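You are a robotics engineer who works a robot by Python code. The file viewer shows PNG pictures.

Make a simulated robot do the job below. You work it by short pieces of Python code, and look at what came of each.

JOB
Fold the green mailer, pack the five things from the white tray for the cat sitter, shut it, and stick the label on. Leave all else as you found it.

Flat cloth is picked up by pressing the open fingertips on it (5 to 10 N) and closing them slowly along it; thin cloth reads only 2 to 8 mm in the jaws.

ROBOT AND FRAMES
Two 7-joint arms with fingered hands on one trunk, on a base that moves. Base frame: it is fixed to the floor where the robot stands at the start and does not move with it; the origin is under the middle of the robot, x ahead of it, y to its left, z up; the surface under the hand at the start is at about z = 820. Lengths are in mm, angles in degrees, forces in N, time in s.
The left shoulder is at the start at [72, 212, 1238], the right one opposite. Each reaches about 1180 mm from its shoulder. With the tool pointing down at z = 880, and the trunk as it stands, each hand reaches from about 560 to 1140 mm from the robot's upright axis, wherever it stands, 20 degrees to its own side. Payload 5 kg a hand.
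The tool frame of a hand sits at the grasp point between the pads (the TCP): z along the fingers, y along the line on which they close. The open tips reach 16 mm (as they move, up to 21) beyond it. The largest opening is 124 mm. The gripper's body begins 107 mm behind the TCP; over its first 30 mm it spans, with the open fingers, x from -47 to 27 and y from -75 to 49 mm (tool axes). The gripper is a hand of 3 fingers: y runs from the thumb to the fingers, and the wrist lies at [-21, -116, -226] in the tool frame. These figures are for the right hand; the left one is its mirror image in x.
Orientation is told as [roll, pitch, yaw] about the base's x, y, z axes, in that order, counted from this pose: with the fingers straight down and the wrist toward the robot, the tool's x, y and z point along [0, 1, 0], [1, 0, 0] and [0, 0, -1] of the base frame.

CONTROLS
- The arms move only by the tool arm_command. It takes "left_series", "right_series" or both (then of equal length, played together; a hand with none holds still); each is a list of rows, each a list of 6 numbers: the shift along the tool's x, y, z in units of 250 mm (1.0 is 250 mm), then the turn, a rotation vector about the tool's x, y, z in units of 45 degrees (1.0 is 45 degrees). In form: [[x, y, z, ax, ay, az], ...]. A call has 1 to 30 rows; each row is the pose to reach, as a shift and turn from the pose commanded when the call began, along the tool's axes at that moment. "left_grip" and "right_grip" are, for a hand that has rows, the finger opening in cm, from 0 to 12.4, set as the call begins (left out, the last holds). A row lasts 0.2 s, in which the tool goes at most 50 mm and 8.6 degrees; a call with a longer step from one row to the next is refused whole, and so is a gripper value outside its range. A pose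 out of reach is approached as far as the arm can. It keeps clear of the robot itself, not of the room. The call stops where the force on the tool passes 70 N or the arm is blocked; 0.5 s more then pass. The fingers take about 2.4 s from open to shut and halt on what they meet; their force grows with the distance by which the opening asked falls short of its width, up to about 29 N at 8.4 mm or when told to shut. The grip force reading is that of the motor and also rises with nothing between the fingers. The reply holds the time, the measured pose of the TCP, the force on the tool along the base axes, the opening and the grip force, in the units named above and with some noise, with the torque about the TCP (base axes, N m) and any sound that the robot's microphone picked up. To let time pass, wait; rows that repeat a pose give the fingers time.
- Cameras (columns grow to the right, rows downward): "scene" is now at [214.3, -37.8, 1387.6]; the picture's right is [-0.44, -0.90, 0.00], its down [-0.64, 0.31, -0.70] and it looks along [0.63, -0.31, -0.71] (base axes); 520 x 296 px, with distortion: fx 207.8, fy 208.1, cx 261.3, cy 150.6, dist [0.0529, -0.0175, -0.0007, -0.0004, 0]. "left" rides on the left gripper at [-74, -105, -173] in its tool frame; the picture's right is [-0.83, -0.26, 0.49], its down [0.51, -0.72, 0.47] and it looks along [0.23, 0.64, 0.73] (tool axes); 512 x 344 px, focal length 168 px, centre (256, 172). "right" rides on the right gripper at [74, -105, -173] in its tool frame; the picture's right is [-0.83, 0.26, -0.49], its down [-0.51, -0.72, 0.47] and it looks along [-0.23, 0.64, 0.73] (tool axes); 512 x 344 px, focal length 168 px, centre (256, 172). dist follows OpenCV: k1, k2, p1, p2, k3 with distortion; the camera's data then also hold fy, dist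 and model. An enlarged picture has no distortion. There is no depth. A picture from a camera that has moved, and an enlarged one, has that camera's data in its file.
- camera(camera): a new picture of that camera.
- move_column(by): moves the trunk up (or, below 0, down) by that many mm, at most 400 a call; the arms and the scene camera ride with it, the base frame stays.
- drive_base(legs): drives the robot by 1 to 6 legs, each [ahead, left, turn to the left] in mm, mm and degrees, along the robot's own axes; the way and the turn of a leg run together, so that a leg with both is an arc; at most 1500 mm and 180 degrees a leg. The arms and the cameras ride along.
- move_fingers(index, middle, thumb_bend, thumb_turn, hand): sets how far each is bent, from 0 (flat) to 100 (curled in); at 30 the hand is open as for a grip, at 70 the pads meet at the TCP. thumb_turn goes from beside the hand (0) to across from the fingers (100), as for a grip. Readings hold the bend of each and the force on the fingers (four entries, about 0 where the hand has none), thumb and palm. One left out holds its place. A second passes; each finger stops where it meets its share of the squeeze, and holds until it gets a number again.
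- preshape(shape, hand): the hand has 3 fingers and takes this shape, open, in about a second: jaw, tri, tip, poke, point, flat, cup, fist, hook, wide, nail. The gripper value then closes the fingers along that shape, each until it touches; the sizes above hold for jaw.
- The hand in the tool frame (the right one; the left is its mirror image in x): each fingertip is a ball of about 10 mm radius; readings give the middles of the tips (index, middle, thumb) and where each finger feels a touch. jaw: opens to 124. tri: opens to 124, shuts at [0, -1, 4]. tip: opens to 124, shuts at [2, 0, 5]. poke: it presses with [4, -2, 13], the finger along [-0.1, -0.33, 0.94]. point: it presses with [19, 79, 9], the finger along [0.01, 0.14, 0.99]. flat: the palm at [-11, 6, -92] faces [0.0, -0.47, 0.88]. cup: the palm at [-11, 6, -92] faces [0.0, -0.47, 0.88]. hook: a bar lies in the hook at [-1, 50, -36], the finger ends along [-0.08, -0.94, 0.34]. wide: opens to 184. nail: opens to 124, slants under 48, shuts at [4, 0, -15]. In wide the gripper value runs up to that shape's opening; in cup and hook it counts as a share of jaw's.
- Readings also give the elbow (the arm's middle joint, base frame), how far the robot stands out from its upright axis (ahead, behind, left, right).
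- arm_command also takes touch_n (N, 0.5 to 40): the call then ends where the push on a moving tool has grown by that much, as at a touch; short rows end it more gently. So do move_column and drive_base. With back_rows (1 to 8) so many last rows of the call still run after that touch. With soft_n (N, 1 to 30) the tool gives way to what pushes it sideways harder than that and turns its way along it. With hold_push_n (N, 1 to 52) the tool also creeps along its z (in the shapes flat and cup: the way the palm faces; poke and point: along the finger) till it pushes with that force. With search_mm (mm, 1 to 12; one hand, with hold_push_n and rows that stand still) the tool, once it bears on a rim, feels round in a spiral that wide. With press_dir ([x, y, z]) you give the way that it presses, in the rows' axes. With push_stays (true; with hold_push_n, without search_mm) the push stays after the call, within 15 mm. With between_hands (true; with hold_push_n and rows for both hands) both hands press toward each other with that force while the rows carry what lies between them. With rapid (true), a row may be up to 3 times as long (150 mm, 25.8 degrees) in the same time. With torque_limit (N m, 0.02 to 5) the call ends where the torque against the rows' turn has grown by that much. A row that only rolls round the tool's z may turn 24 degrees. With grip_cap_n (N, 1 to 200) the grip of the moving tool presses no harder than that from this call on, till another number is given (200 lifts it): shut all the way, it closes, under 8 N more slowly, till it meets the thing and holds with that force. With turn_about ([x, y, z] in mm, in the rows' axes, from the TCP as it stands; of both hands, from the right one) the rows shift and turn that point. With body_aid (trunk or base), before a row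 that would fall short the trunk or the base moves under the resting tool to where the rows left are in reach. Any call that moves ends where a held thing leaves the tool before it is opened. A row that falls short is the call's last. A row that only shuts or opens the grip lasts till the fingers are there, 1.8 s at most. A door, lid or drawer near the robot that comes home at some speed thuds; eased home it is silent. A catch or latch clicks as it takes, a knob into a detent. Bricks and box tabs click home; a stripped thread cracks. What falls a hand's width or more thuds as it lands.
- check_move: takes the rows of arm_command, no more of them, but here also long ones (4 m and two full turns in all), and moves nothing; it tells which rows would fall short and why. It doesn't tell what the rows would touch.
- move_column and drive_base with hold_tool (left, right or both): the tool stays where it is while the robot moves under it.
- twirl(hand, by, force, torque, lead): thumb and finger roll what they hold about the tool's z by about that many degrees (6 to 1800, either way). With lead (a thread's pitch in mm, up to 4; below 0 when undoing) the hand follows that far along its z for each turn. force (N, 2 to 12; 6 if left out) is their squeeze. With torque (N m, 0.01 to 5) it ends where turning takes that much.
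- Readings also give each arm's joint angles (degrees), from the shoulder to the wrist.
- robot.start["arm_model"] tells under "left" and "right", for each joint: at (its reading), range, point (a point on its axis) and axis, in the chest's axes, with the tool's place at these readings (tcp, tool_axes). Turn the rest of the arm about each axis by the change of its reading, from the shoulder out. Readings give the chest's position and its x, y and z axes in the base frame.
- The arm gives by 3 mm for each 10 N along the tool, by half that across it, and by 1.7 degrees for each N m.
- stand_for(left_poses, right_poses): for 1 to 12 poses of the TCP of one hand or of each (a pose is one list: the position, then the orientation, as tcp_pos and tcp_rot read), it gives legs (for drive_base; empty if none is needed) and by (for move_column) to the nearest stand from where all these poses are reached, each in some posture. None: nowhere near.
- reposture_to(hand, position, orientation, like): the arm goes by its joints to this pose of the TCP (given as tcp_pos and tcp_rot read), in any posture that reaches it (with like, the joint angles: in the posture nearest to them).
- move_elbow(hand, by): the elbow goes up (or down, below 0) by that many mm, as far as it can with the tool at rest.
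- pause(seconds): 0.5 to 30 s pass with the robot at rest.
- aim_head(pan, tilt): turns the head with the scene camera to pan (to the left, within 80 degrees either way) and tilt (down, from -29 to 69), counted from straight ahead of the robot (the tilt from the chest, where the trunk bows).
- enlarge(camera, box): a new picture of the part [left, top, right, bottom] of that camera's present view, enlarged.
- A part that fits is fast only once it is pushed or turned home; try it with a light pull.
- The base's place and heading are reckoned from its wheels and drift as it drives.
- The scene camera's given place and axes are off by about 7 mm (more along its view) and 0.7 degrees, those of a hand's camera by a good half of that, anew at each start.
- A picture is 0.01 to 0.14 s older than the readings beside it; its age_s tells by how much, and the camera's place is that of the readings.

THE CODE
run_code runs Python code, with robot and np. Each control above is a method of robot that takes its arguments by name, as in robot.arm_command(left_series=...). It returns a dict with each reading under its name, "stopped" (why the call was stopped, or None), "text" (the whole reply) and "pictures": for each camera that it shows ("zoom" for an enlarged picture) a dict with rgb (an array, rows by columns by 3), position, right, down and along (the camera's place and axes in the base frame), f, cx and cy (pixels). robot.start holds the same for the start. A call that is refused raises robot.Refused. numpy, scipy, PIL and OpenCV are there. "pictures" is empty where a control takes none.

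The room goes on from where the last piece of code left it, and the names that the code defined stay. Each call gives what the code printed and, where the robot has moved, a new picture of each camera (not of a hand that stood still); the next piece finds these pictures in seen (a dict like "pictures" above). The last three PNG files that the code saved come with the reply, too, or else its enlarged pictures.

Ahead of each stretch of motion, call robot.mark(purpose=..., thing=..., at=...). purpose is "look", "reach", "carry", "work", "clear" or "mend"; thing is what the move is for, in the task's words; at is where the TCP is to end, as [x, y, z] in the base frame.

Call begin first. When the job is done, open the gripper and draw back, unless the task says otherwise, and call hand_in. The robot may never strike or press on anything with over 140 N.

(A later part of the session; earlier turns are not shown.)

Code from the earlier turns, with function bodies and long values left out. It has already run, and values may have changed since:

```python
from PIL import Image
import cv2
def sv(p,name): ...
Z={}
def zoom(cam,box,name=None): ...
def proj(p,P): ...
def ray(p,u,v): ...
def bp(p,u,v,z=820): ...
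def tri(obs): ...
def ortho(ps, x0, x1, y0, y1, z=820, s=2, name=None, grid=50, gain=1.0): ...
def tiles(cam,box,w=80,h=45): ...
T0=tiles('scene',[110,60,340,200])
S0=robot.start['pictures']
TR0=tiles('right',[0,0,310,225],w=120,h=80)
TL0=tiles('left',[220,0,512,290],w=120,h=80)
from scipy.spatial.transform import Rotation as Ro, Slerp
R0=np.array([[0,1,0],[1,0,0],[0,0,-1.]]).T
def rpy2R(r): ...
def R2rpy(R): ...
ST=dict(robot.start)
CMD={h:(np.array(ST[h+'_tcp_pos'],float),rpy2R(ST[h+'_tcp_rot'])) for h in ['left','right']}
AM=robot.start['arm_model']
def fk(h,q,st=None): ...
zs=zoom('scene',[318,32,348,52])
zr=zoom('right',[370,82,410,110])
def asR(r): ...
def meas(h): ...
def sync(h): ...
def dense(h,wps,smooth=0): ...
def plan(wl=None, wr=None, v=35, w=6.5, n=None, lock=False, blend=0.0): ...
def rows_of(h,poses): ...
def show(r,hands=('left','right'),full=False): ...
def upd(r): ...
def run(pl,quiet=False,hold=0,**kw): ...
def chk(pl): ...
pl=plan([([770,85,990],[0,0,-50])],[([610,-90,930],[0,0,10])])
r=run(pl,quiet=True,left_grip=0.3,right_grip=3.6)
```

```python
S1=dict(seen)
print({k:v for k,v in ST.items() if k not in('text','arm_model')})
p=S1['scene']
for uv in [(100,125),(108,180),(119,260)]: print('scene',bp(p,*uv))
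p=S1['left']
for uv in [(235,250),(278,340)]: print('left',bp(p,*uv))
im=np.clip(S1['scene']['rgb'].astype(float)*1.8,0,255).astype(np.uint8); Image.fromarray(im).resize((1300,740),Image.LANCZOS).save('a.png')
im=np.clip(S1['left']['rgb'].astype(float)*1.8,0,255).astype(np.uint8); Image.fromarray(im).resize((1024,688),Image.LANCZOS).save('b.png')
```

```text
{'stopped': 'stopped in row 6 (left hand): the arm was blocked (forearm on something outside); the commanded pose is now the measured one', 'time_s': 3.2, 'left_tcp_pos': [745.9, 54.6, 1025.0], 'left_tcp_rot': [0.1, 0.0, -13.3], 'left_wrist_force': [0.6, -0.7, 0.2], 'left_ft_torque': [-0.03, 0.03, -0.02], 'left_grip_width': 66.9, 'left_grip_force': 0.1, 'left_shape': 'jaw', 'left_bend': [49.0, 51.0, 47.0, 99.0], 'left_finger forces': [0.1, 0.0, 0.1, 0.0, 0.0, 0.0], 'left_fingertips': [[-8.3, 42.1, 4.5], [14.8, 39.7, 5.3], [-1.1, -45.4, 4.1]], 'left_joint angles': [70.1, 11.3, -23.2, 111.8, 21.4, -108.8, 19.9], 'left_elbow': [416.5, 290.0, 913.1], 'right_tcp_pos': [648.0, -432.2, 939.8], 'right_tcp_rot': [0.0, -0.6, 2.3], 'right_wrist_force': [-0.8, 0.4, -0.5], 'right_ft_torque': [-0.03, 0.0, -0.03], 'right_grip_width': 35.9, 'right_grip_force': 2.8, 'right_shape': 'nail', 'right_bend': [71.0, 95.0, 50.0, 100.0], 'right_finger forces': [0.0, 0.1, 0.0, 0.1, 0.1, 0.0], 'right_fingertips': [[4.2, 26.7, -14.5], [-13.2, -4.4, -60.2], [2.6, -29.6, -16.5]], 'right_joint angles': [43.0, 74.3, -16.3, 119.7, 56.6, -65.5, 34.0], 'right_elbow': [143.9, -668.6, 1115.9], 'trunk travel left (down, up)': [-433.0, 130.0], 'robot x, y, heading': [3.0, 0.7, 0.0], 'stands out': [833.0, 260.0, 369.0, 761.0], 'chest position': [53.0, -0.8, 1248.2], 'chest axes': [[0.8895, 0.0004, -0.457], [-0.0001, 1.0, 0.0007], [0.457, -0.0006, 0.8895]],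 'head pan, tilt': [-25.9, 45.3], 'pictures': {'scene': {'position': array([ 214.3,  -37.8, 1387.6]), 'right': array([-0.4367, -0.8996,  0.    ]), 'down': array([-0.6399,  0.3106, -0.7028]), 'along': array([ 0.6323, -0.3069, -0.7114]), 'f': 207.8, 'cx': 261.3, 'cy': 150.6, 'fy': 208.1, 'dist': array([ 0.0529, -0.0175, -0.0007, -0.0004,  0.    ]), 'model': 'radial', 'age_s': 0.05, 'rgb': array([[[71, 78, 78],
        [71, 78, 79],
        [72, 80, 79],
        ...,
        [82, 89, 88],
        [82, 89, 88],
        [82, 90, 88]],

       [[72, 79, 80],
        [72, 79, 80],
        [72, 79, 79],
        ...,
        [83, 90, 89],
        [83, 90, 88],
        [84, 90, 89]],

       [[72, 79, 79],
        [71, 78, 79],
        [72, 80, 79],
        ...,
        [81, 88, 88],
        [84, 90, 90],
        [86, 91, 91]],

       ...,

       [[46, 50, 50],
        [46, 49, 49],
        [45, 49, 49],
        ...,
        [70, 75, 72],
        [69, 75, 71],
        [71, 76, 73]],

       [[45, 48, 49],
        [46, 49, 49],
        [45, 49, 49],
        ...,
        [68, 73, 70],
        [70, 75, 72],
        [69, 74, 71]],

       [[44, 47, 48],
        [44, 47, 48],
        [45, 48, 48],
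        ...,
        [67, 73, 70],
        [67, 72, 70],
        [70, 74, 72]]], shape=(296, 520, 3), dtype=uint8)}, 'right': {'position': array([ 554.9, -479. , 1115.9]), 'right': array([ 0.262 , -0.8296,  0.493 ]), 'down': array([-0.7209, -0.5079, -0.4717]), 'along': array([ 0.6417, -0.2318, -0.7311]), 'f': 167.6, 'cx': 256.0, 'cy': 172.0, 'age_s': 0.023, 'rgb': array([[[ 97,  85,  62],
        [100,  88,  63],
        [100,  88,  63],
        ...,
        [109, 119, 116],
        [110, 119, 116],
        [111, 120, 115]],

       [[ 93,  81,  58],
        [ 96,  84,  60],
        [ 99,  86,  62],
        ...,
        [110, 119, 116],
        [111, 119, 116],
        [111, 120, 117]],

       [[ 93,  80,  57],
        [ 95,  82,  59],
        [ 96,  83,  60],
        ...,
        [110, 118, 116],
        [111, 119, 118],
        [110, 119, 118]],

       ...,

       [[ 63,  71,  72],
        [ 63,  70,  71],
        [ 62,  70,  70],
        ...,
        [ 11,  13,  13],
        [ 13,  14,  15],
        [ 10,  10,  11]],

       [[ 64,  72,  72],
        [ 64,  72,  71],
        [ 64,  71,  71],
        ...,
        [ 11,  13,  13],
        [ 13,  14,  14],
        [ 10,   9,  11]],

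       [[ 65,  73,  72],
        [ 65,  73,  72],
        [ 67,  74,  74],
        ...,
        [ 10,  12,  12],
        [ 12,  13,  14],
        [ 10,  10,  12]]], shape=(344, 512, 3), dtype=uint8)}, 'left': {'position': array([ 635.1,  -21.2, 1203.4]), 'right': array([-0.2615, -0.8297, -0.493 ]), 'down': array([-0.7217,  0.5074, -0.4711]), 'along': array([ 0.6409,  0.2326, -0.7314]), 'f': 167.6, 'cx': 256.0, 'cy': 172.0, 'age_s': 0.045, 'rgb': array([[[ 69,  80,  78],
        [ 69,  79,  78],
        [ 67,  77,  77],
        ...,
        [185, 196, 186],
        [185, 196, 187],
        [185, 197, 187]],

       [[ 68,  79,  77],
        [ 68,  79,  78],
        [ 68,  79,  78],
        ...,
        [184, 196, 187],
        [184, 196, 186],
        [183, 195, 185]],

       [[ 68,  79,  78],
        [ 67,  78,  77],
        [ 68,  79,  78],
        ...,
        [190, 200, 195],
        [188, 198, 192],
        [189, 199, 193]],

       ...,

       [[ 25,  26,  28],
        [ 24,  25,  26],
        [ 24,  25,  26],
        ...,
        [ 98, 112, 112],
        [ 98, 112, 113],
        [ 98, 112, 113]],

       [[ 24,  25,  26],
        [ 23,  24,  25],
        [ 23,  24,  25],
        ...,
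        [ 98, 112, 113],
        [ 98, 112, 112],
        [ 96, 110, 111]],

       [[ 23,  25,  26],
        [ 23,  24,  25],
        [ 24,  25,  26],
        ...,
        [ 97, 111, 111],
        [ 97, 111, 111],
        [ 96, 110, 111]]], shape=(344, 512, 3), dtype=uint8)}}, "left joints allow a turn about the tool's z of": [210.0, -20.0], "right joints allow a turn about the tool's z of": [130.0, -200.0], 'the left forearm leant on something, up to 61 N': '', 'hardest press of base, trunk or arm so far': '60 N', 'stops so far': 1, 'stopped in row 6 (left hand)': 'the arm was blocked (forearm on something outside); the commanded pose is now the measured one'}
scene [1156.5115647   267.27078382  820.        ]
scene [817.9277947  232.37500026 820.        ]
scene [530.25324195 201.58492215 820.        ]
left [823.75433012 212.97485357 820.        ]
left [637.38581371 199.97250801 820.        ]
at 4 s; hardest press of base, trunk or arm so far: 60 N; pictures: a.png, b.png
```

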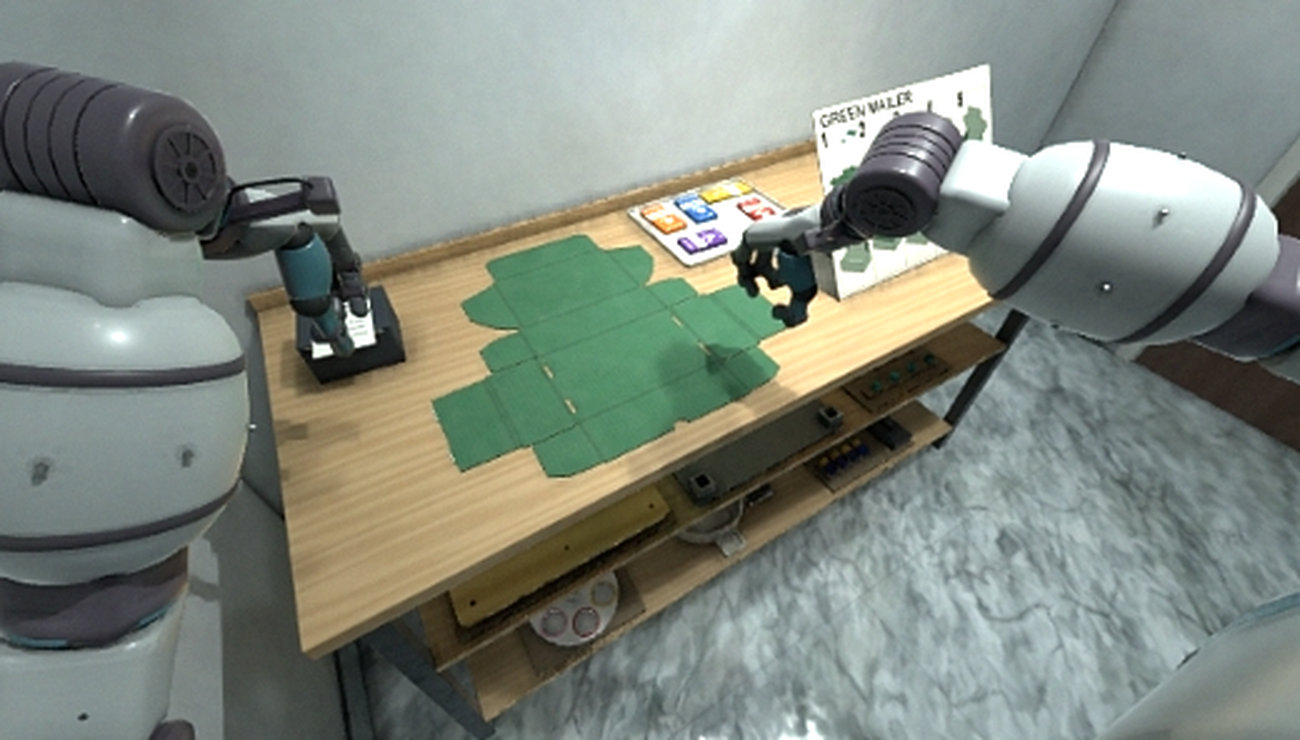

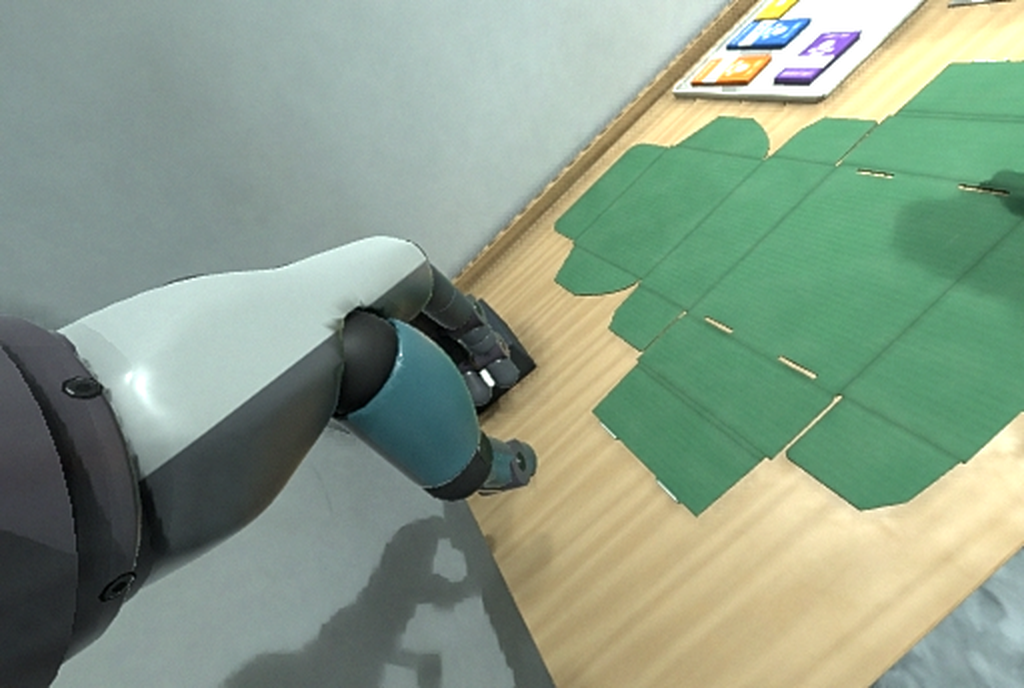

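```python
ST.pop('pictures',None)
print('door',bp(S1['scene'],455,143,0),bp(S1['scene'],519,180,0))
robot.mark(purpose='reach',thing='green mailer',at=[648,-432,940])
r=upd(robot.drive_base(legs=[[-9,-377,4.3]],hold_tool='right')); show(r,full=True)
print(r['robot x, y, heading'],r['stands out'],r['chest position'])
sync('left');sync('right')
```

```text
door [  738.75498906 -2325.77584441     0.        ] [  253.3973355  -2340.31664461     0.        ]
L p [745.3, -268.7, 1024.8] r [0.1, 0.0, -9.1] F [-0.7, 0.0, 0.0] w 2.5 gf 0.1 ff [0.1, 0.0, 0.1, 0.0, 0.0, 0.0]
   q [70.2, 11.3, -23.2, 111.8, 21.4, -108.9, 19.9] el [403.0, -55.2, 914.6] bend [69.0, 69.0, 69.0, 100.0] tips [[-8.1, 10.7, 4.9], [15.1, 11.6, 5.3], [-0.5, -12.0, 4.1]]
R p [646.5, -433.0, 939.6] r [0.0, -0.6, 2.1] F [-0.1, 0.4, 0.1] w 34.4 gf 0.1 ff [0.0, 0.0, 0.0, 0.0, 0.0, 0.1]
   q [67.2, 35.4, -42.9, 129.3, 27.1, -104.6, 56.3] el [391.0, -816.6, 945.7] bend [70.0, 93.0, 50.0, 100.0] tips [[4.3, 26.3, -14.5], [-13.6, -4.3, -56.8], [2.6, -29.1, -16.4]]
  > hardest press of base, trunk or arm so far: 60 N
  > stops so far: 1
[6.4, -377.5, 3.9] [812.0, 260.0, 370.0, 562.0] [60.7, -372.5, 1246.8]
at 13 s; hardest press of base, trunk or arm so far: 60 N; pictures: scene, left
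```

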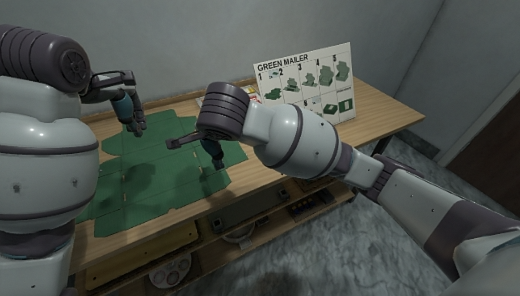

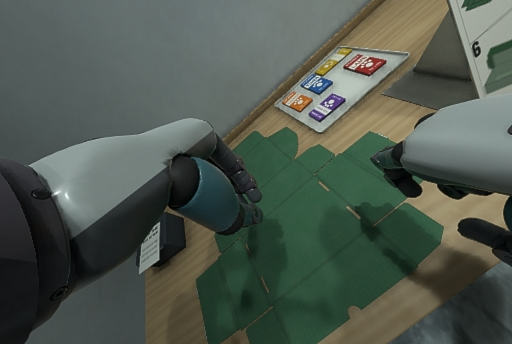

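```python
S2=dict(seen)
def big(p,name,k=2,gain=1.3):
    im=np.clip(p['rgb'].astype(float)*gain,0,255).astype(np.uint8); h,w=im.shape[:2]
    Image.fromarray(im).resize((int(w*k),int(h*k)),Image.LANCZOS).save(name+'.png')
big(zoom('scene',[254,58,314,106]),'a'); big(zoom('scene',[296,50,356,98]),'b'); big(zoom('scene',[296,88,360,128]),'c')
```

```text
at 13 s; hardest press of base, trunk or arm so far: 60 N; pictures: a.png, b.png, c.png
```

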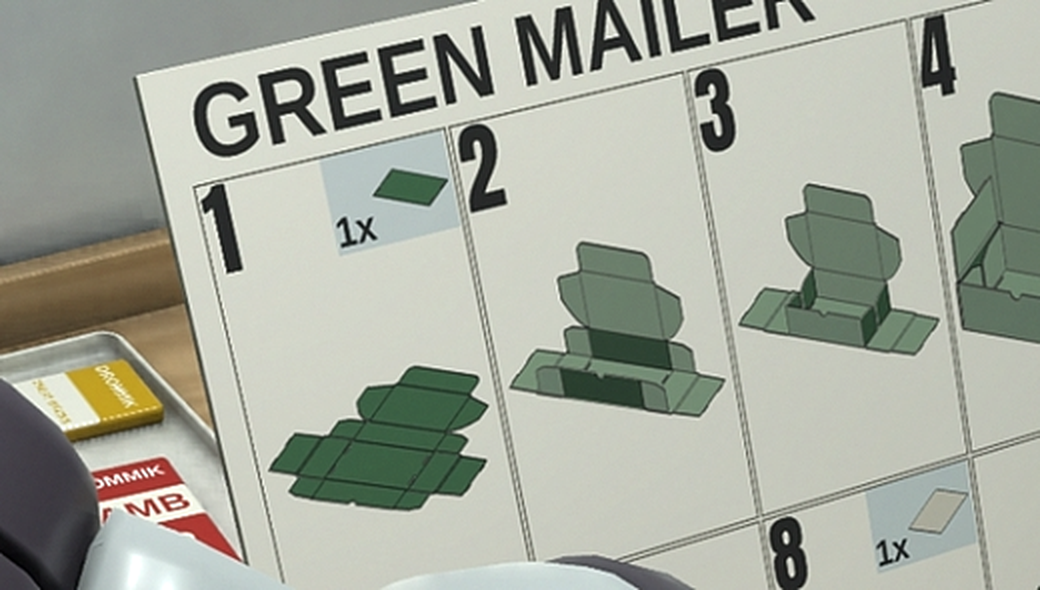

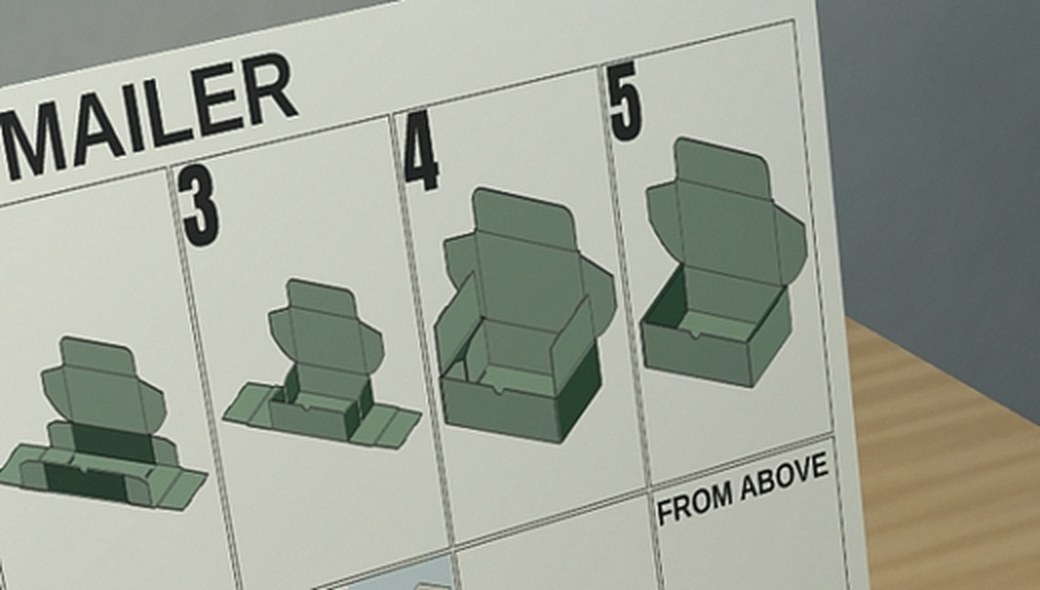

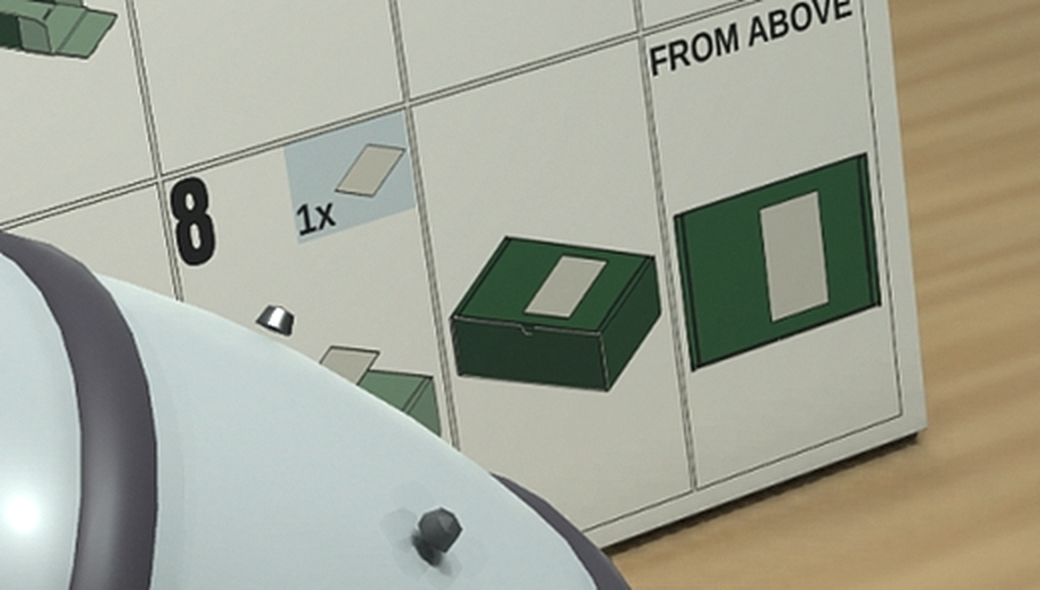

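```python
CARD=zoom('scene',[296,88,360,128])
big(zoom('left',[360,130,440,205]),'a',gain=2.2); big(zoom('left',[442,205,512,275]),'b',gain=2.2); big(zoom('right',[225,140,305,265]),'c',gain=2.2)
```

```text
at 13 s; hardest press of base, trunk or arm so far: 60 N; pictures: a.png, b.png, c.png
```

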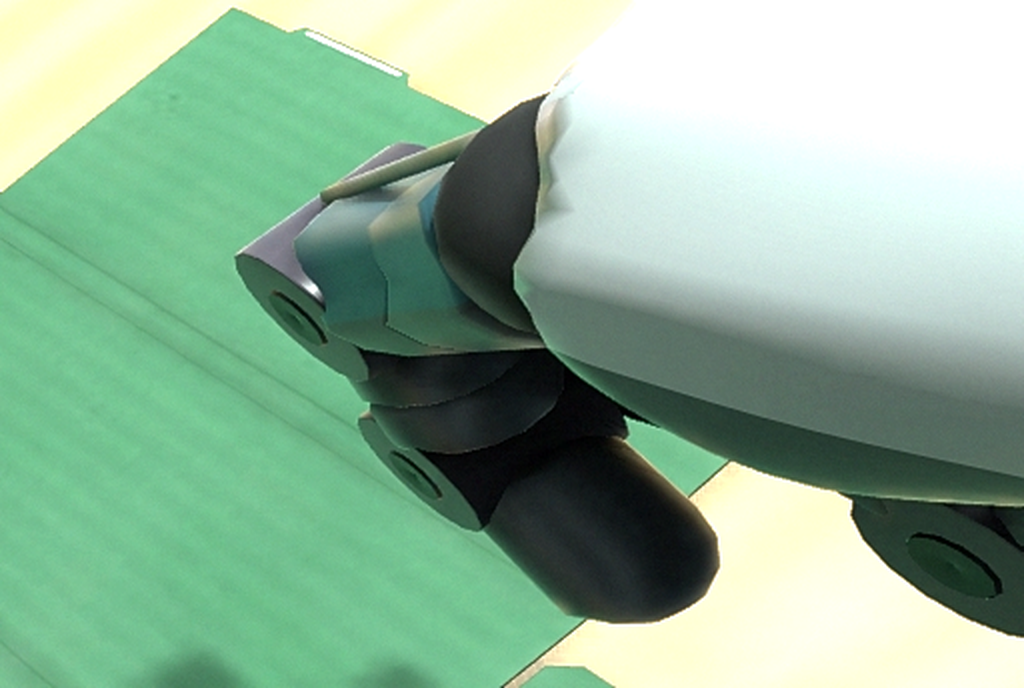

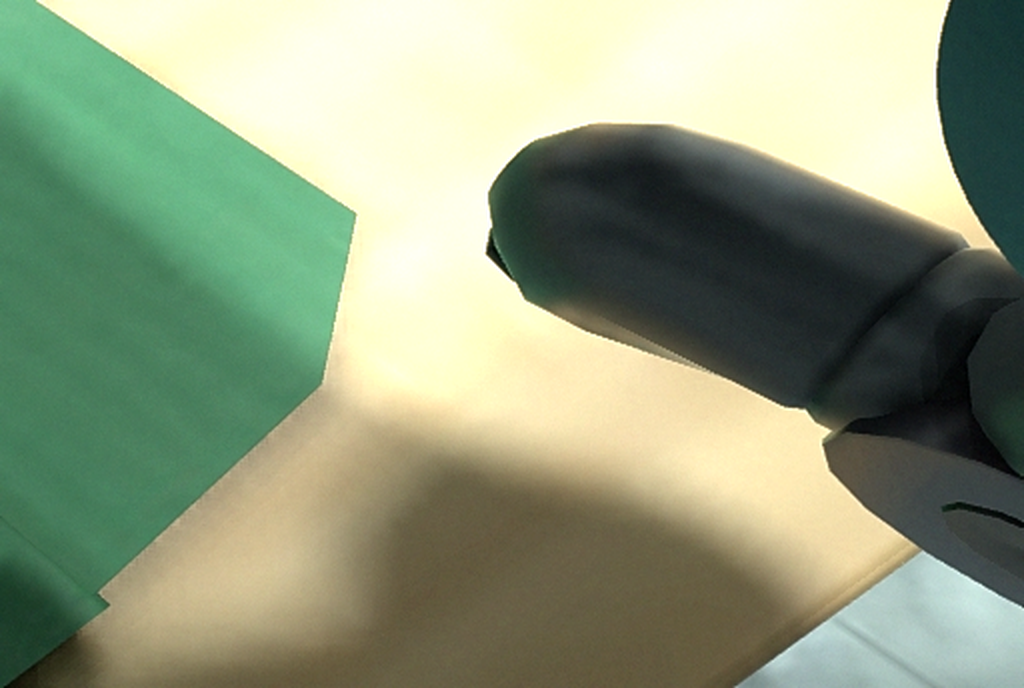

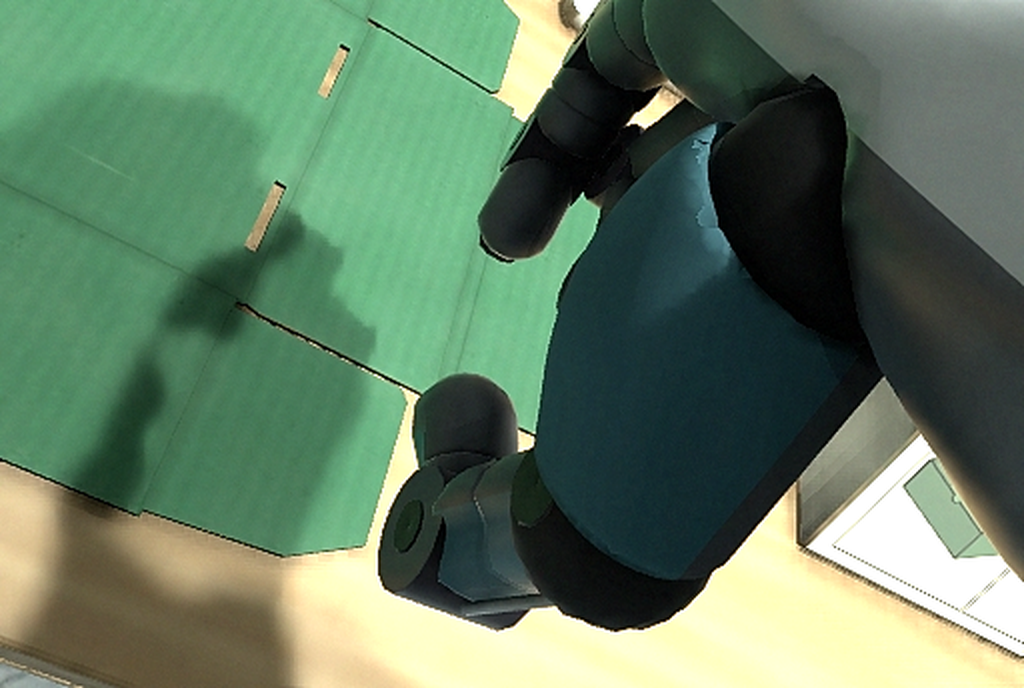

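```python
za=zoom('left',[360,130,440,205]); zb=zoom('left',[442,205,512,275]); zc=zoom('right',[225,140,305,265])
def tips(h,st=None):
    st=st or ST
    return np.array(st[h+'_tcp_pos'])+np.array(st[h+'_fingertips'])@rpy2R(st[h+'_tcp_rot']).T
tp=tips('right')
for z,n in ((za,'a'),(zb,'b'),(zc,'c')):
    uv,d=proj(z,tp); print(n,(uv*2+0.5).round(0).tolist(),(2*10*z['f']/d).round(0))
X,e=tri([(zb,1000/2,530/2),(zc,408/2,522/2)]); p,R=meas('right'); print('thumb hub',R.T@(X-p),e)
X,e=tri([(za,415/2,475/2),(zc,516/2,150/2)]); print('index hub',R.T@(X-p),e)
TS2=tiles('scene',[70,110,260,245]); TL2=tiles('left',[190,120,460,344],w=120,h=80); TR2=tiles('right',[0,20,310,255],w=120,h=80)
S2={c:robot.camera(camera=c)['pictures'][c] for c in ['scene','left','right']}
for n,T in (('a',TS2),('b',TL2),('c',TR2)): ortho(T,560,1180,-620,80,z=822,name=n,s=1.5,gain=1.5)
```

```text
a [[660.0, 577.0], [1290.0, 514.0], [1266.0, 944.0]] [ 80. 111. 100.]
b [[82.0, -119.0], [757.0, -186.0], [731.0, 275.0]] [ 86. 118. 107.]
c [[520.0, 243.0], [685.0, 323.0], [470.0, 461.0]] [42. 54. 51.]
thumb hub [ 13.70490979 -48.78187999 -26.10513991] [1.0405186627615906, 1.0405186627617422]
index hub [ 11.38846479  52.56446374 -13.60795287] [0.6197219255284365, 0.6197219255284271]
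at 13 s; hardest press of base, trunk or arm so far: 60 N; pictures: a.png, b.png, c.png
```

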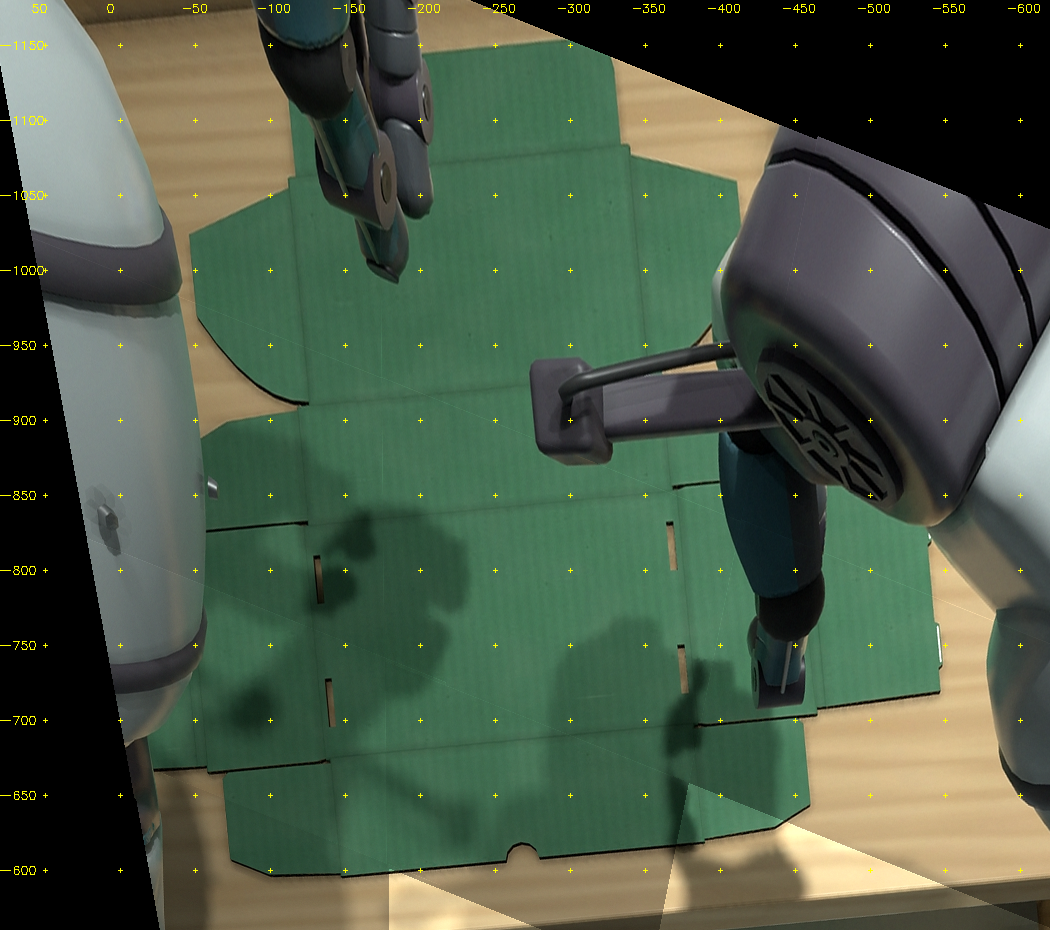

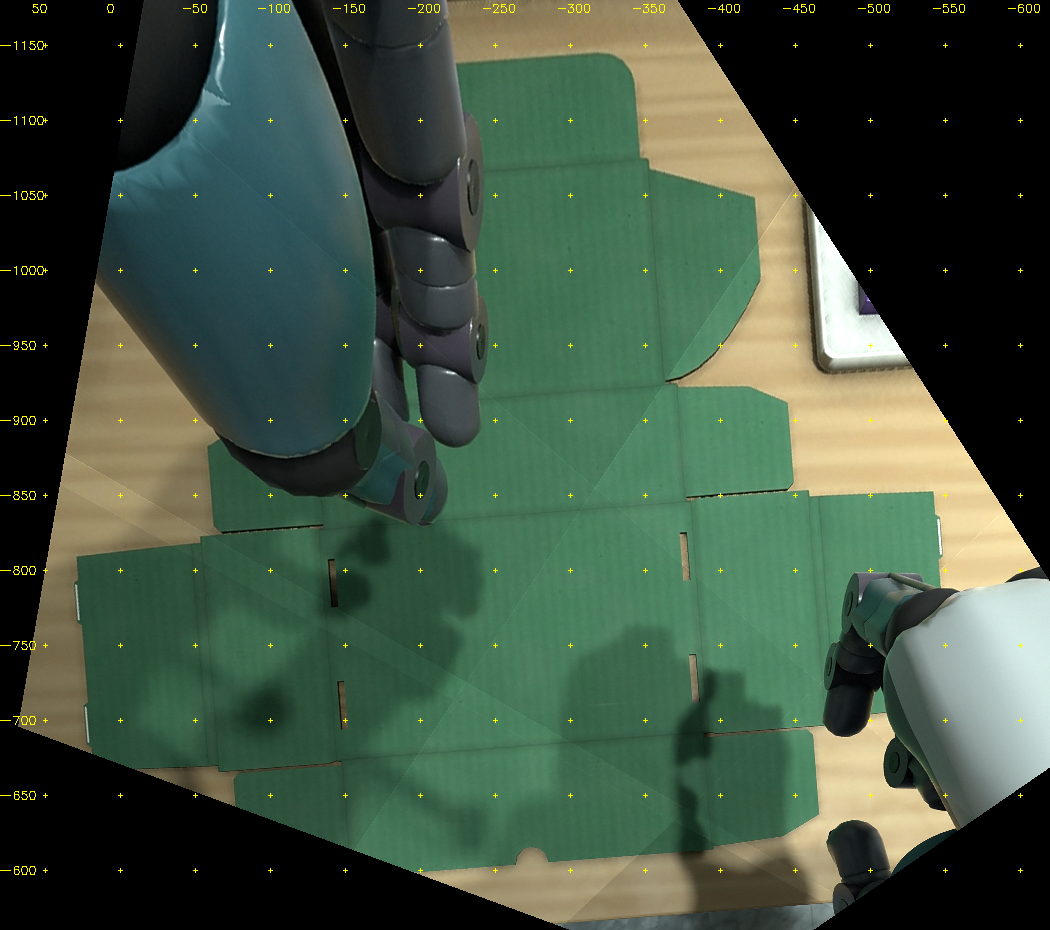

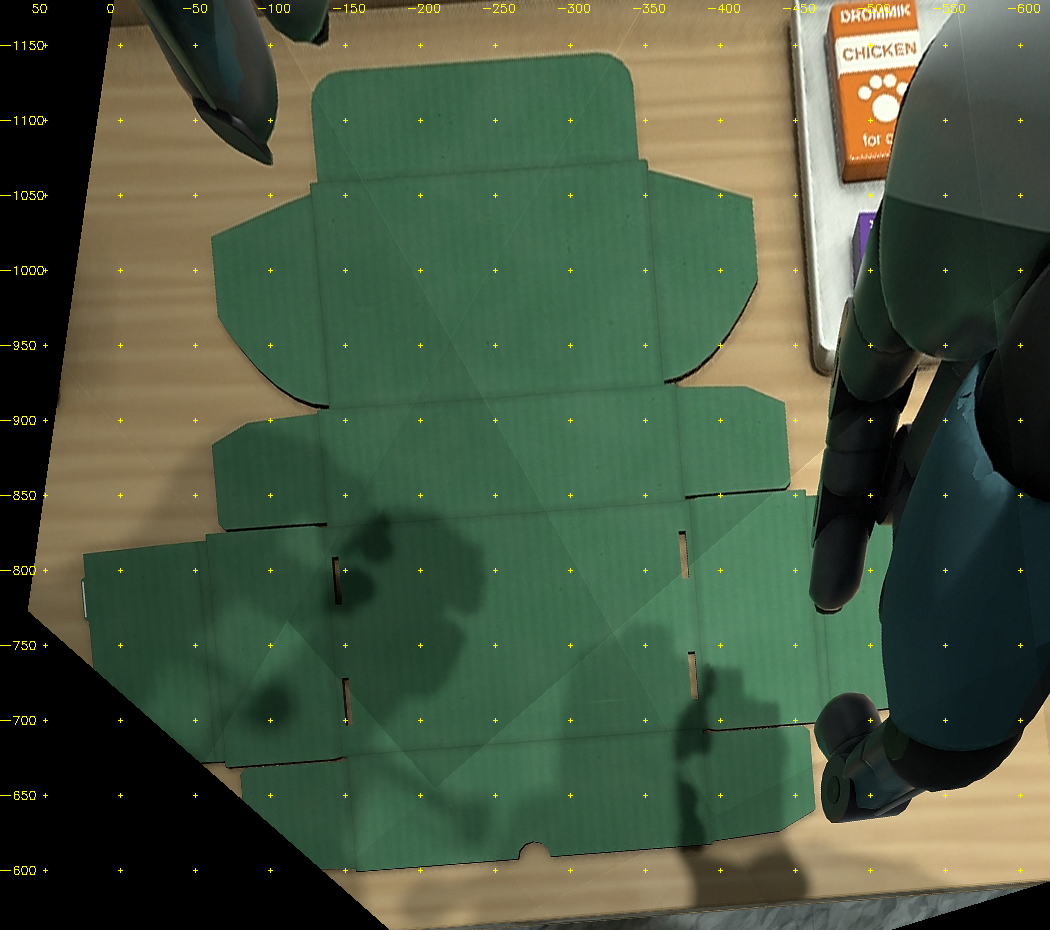

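```python
p,R=meas('right')
X,e=tri([(zb,575/2,213/2),(zc,465/2,424/2)]); print('thumb ball',R.T@(X-p),e)
X,e=tri([(za,645/2,547/2),(zc,516/2,222/2)]); print('index ball',R.T@(X-p),e)
tl=tips('left'); uv,d=proj(S2['right'],tl); print(uv,d)
u,v=uv[2]; zt=zoom('right',[int(max(u-40,0)),int(max(v-30,0)),int(max(u-40,0))+80,int(max(v-30,0))+54]); 
im=np.clip(zt['rgb']*2.0,0,255).astype(np.uint8); im=cv2.resize(im,None,fx=2,fy=2,interpolation=cv2.INTER_CUBIC)
uv,d=proj(zt,tl)
for (a,b),dd in zip(uv,d): cv2.circle(im,(int(a*2),int(b*2)),int(20*zt['f']/dd),(255,0,0),1)
Image.fromarray(im).save('a.png'); print(zt['f'],zt['position'],zt['along'],zt['right'],zt['down'],zt['cx'],zt['cy'],tl)
```

```text
thumb ball [  3.6129799  -20.08058817 -11.48028645] [0.1329568196692008, 0.1329568196693404]
index ball [  5.98293977  29.019777   -17.95909533] [2.0730637073363885, 2.0730637073360945]
[[209.94332033  39.11051871]
 [194.20263795  24.79173758]
 [191.40455198  34.51852004]] [192.44414459 190.97769408 175.6533994 ]
1067.8 [ 537.2 -363.3 1112.9] [ 0.6554 -0.2071 -0.7263] [ 0.2885 -0.8201  0.4941] [-0.698  -0.5334 -0.4778] 670.1 1070.2 [[ 754.58560192 -278.3818865  1019.8858703 ]
 [ 759.14364634 -255.61557399 1019.52636253]
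 [ 733.37308716 -267.28874356 1020.69913358]]
at 13 s; hardest press of base, trunk or arm so far: 60 N; pictures: a.png
```

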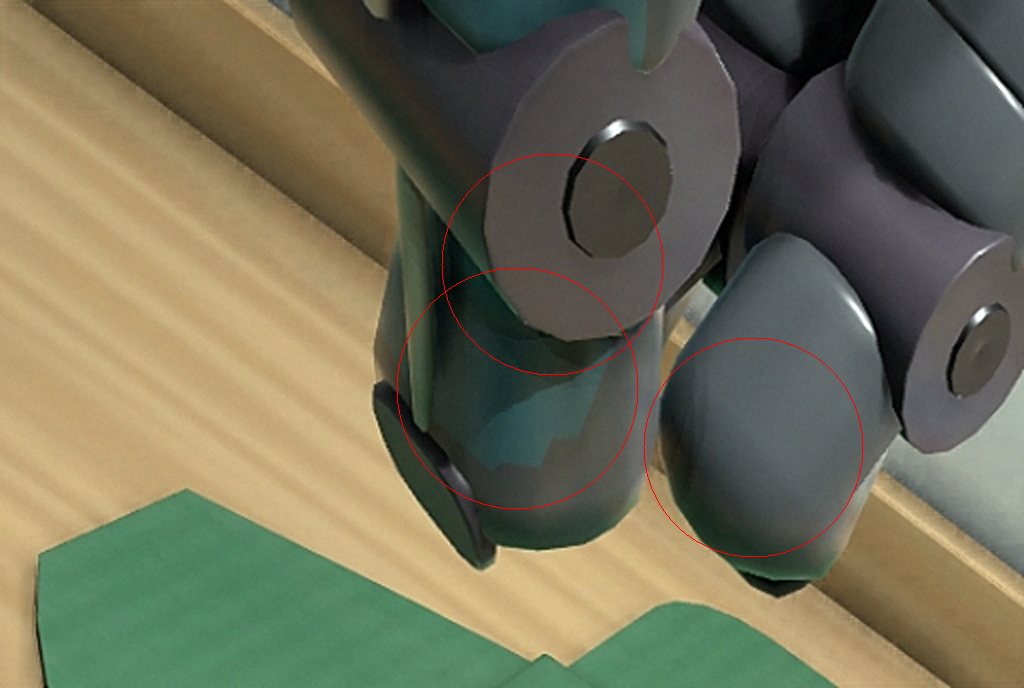

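```python
from scipy.optimize import least_squares
def gmask(o):
    o=o.astype(np.float32); R,G,B=o[...,0],o[...,1],o[...,2]
    return (np.clip((G-1.12*R)/(0.25*G+3),0,1)*np.clip((G-22)/14,0,1)*np.clip((G-1.05*B)/(0.08*G+1),0,1)).astype(np.float32)
X0,X1,Y0,Y1,SS=560,1180,-620,80,3
VS={'s0':T0,'l0':TL0,'r0':TR0,'s2':TS2,'l2':TL2,'r2':TR2}
OM={k:gmask(ortho(v,X0,X1,Y0,Y1,z=822,s=SS,grid=0)) for k,v in VS.items()}
kp_r2=[(211,237),(310,184),(647,160),(752,199),(228,435),(768,393),(337,560),(347,680),(684,533),(693,655),(686,577),(695,697),(83,554),(534,848),(800,822),(320,80),(622,62),(358,870),(206,535)]
kp_l2=[(934,492),(77,557),(236,779),(812,732)]
KP=[('r2',c*2,r*2) for c,r in kp_r2]+[('l2',c*2,r*2) for c,r in kp_l2]
OBS=[]
for i,(ref,c,r) in enumerate(KP):
    t=OM[ref][r-42:r+43,c-42:c+43]; line=[]
    for k,m in OM.items():
        s=m[max(r-100,0):r+101,max(c-100,0):c+101]
        res=cv2.matchTemplate(s,t,cv2.TM_CCOEFF_NORMED); _,mx,_,loc=cv2.minMaxLoc(res)
        cc=loc[0]+42+max(c-100,0); rr=loc[1]+42+max(r-100,0)
        if mx>(0.93 if i not in(6,7,8,9,10,11) else 0.8): OBS.append((i,k,X1-rr/SS,Y1-cc/SS)); line.append('%s(%.1f,%.1f)'%(k,-(rr-r)/SS,-(cc-c)/SS))
    print(i,' '.join(line))
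```

```text
0 s0(9.3,5.7) l0(0.0,-3.7) r0(-0.7,-7.3) s2(2.0,14.7) r2(0.0,0.0)
1 s0(11.3,5.7) l0(0.7,-3.7) r0(-0.3,-7.3) s2(3.7,14.7) r2(0.0,0.0)
2 s0(18.3,1.3) l0(1.7,-5.7) r0(0.7,-7.3) s2(10.3,12.0) l2(0.7,-1.0) r2(0.0,0.0)
3 s0(19.3,-1.3) l0(1.7,-6.3) r0(0.7,-7.0) s2(11.3,10.0) l2(1.0,-1.7) r2(0.0,0.0)
4 s0(7.7,5.0) l0(0.0,-2.3) r0(0.0,-8.0) s2(3.7,8.3) r2(0.0,0.0)
5 s0(17.0,-3.7) l0(1.0,-6.3) r0(0.7,-7.3) l2(0.0,-2.0) r2(0.0,0.0)
6 s2(0.7,12.3) l2(-2.0,2.7) r2(0.0,0.0)
7 s0(6.3,2.7) l0(-1.3,-2.0) s2(-0.3,11.3) l2(-2.3,3.0) r2(0.0,0.0)
8 s0(14.0,-2.3) l0(0.3,-5.0) r0(0.7,-8.0) s2(6.3,8.0) l2(-1.0,-0.7) r2(0.0,0.0)
9 s0(11.7,-3.0) r0(0.7,-8.0) s2(4.7,7.0) l2(-2.0,-0.7) r2(0.0,0.0)
10 s0(13.7,-2.7) r0(0.7,-8.0) s2(5.3,7.7) l2(-1.0,-0.7) r2(0.0,0.0)
11 s0(11.0,-3.3) r0(0.7,-8.3) s2(4.0,6.7) l2(-2.0,-0.7) r2(0.0,0.0)
12 s0(4.7,5.7) l0(-0.3,-1.3) l2(-1.7,4.3) r2(0.0,0.0)
13 s0(-16.0,-16.0) r0(0.7,-8.7) s2(-0.3,8.0) l2(-3.7,1.3) r2(0.0,0.0)
14 s0(-3.0,-18.7) r0(1.0,-8.3) s2(-4.0,-17.7) l2(-3.3,-2.3) r2(0.0,0.0)
15 s0(12.7,5.0) l0(0.3,-5.0) r0(0.0,-7.0) r2(0.0,0.0)
16 s0(18.7,1.0) l0(1.0,-6.0) r0(0.7,-6.7) s2(5.3,11.0) l2(0.3,-1.0) r2(0.0,0.0)
17 s0(3.7,2.3) l0(-19.3,2.0) s2(-3.0,10.3) r2(0.0,0.0)
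18 s0(6.3,4.7) l0(0.0,-1.7) r0(0.0,-8.3) l2(-1.3,3.3) r2(0.0,0.0)
19 s0(18.3,-3.3) r0(1.0,-4.0) l2(0.0,0.0) r2(-16.3,-10.3)
20 s0(6.3,1.3) l0(1.3,-5.7) l2(0.0,0.0) r2(1.7,-4.3)
21 s0(7.3,-0.7) l0(1.7,-5.0) s2(0.3,7.3) l2(0.0,0.0) r2(3.0,-4.3)
22 s2(-3.3,-16.0) l2(0.0,0.0)
at 13 s; hardest press of base, trunk or arm so far: 60 N; pictures: none, as the robot has not moved
```

```python
def camR(p): return np.array([p['right'],p['down'],p['along']]).T
def corr(p,c):
    R=camR(p); U,_,Vt=np.linalg.svd(R); R=U@Vt
    q=dict(p); q['position']=p['position']+R@c[:3]; R2=R@Ro.from_rotvec(np.radians(c[3:6])).as_matrix()
    q['right'],q['down'],q['along']=R2.T; return q
CAMN={'s':'scene','l':'left','r':'right'}
def ba(zprior=(822.5,10)):
    nP=len(KP)
    def unpack(x): return {'s':x[0:6],'l':x[6:12],'r':x[12:18]},x[18:21],x[21],x[22:].reshape(-1,2)
    ob=[]
    for i,k,x,y in OBS:
        if (i,k) in[(13,'s0'),(14,'s0'),(14,'s2'),(17,'l0'),(19,'r2'),(22,'s2')]: continue
        p=VS[k][0]; d=camR(p).T@(np.array([x,y,822])-p['position']); ob.append((i,k,d))
    def res(x):
        C,b,z,P=unpack(x); out=[]
        cc={k:corr(VS[k][0],C[k[0]]) for k in VS}
        for i,k,d in ob:
            q=cc[k]; dd=camR(q)@d; X=(q['position']+dd*(z-q['position'][2])/dd[2])[:2]
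            if k[1]=='0':
                a=np.radians(b[2]); X=np.array([[np.cos(a),-np.sin(a)],[np.sin(a),np.cos(a)]])@X+b[:2]
            out+=list((X-P[i])/0.6)
        out+=list(C['s']/np.array([4,4,7,.5,.5,.5]))+list(C['l']/np.array([2.5,2.5,4,.3,.3,.3]))+list(C['r']/np.array([2.5,2.5,4,.3,.3,.3]))+list(b/np.array([10,10,1]))+[(z-zprior[0])/zprior[1]]
        return np.array(out)
    x0=np.r_[np.zeros(21),822,np.array([[X1-r/SS,Y1-c/SS] for _,c,r in KP]).ravel()]
    s=least_squares(res,x0,loss='soft_l1',f_scale=2.0)
    C,b,z,P=unpack(s.x); print('rms',np.sqrt(np.mean(s.fun[:2*len(ob)]**2))*0.6,'z',z,'base',b.round(2)); 
    for k in C: print(k,C[k].round(2))
    return C,P,z
C,P,zb_=ba()
CAL={CAMN[k]:v for k,v in C.items()}
def zoom(cam,box,name=None):
    p=corr(robot.enlarge(camera=cam,box=[int(b) for b in box])['pictures']['zoom'],CAL[cam]); p['cam']=cam
    if name: Z[name]=p; sv(p,name+'.png')
    return p
def pic(cam): 
    p=corr(robot.camera(camera=cam)['pictures'][cam],CAL[cam]); p['cam']=cam; return p
print(P.round(1))
# symmetric pairs
for a,b in((0,3),(1,2),(4,5),(6,8),(7,9),(15,16),(20,19)):
    d=P[b]-P[a]; print(a,b,((P[a]+P[b])/2).round(1),np.linalg.norm(d).round(1),np.degrees(np.arctan2(d[0],-d[1])).round(2))
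```

```text
rms 0.5179999381008096 z 821.9208692014731 base [-0.12  7.07 -0.08]
s [ 2.73  3.58 -2.49 -0.41  0.41  0.67]
l [-1.53  3.72 -2.24 -0.12  0.23  0.07]
r [ -1.58   0.62 -10.61  -0.47  -0.1   -0.09]
[[1015.8  -56.9]
 [1051.1 -123.3]
 [1068.  -349.7]
 [1042.1 -420.3]
 [ 884.5  -67.4]
 [ 912.6 -431.3]
 [ 800.3 -139.4]
 [ 719.8 -145.6]
 [ 818.9 -374.1]
 [ 736.7 -380. ]
 [ 789.4 -375.5]
 [ 708.4 -381.3]
 [ 804.7   31.2]
 [ 606.3 -271.7]
 [ 623.7 -452.8]
 [1120.  -131.1]
 [1132.2 -333.6]
 [ 591.4 -151.9]
 [ 817.4  -51.7]
 [ 846.6 -539.7]
 [ 804.4   30.8]
 [ 656.4  -74.4]
 [ 687.  -458.8]]
0 3 [1028.9 -238.6] 364.4 4.14
1 2 [1059.5 -236.5] 227.0 4.25
4 5 [ 898.5 -249.3] 365.0 4.42
6 8 [ 809.6 -256.8] 235.5 4.53
7 9 [ 728.2 -262.8] 235.0 4.13
15 16 [1126.1 -232.3] 202.8 3.45
20 19 [ 825.5 -254.4] 572.1 4.24
at 13 s; hardest press of base, trunk or arm so far: 60 N; pictures: none, as the robot has not moved
```

```python
BOX=dict(c=np.array([754.3,-260.8]),yaw=4.3,z=822.0)
def Rz(a): a=np.radians(a); return np.array([[np.cos(a),-np.sin(a),0],[np.sin(a),np.cos(a),0],[0,0,1]])
def B(u,v=None,w=None):
    q=np.array([u,v,w],float) if v is not None else np.asarray(u,float)
    return q@Rz(BOX['yaw']).T+np.r_[BOX['c'],BOX['z']]
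def Bi(P): return (np.asarray(P,float)-np.r_[BOX['c'],BOX['z']])@Rz(BOX['yaw'])
def BR(roll=0,pitch=0,yaw=0): return Rz(BOX['yaw'])@rpy2R([roll,pitch,yaw])
def orthoB(ps,u0,u1,v0,v1,w=0,s=2,name=None,grid=20,gain=1.5,lab=40):
    us=np.arange(u1,u0,-1/s); vs=np.arange(v1,v0,-1/s)
    U,V=np.meshgrid(us,vs,indexing='ij'); P=B(np.stack([U,V,np.full_like(U,w)],-1))
    out=np.zeros(U.shape+(3,),np.uint8)
    for p in ps:
        uv,zz=proj(p,P); h,ww=p['rgb'].shape[:2]
        m=(uv[...,0]>=0)&(uv[...,0]<ww-1)&(uv[...,1]>=0)&(uv[...,1]<h-1)&(zz>0)
        im=cv2.remap(p['rgb'],uv[...,0].astype(np.float32),uv[...,1].astype(np.float32),cv2.INTER_CUBIC); out[m]=im[m]
    out=np.clip(out*gain,0,255).astype(np.uint8)
    if grid:
        for gu in range(int(np.ceil(u0/grid))*grid,int(u1),grid):
            r=int(round((u1-gu)*s))
            if gu%lab==0: cv2.putText(out,str(gu),(2,r+4),0,0.4,(255,255,0),1)
            for gv in range(int(np.ceil(v0/grid))*grid,int(v1),grid):
                cv2.drawMarker(out,(int(round((v1-gv)*s)),r),(255,255,0),cv2.MARKER_CROSS,3,1)
        for gv in range(int(np.ceil(v0/lab))*lab,int(v1),lab):
            cv2.putText(out,str(gv),(int((v1-gv)*s)-14,12),0,0.4,(255,255,0),1)
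    if name: Image.fromarray(out).save(name+'.png')
    return out
cr=[corr(p,CAL['right']) for p in TR2]; cl=[corr(p,CAL['left']) for p in TL2]
_=orthoB(cr,-180,400,-310,310,name='a',s=2); _=orthoB(cl,-180,200,-310,310,name='b',s=2)
```

```text
at 13 s; hardest press of base, trunk or arm so far: 60 N; pictures: a.png, b.png
```

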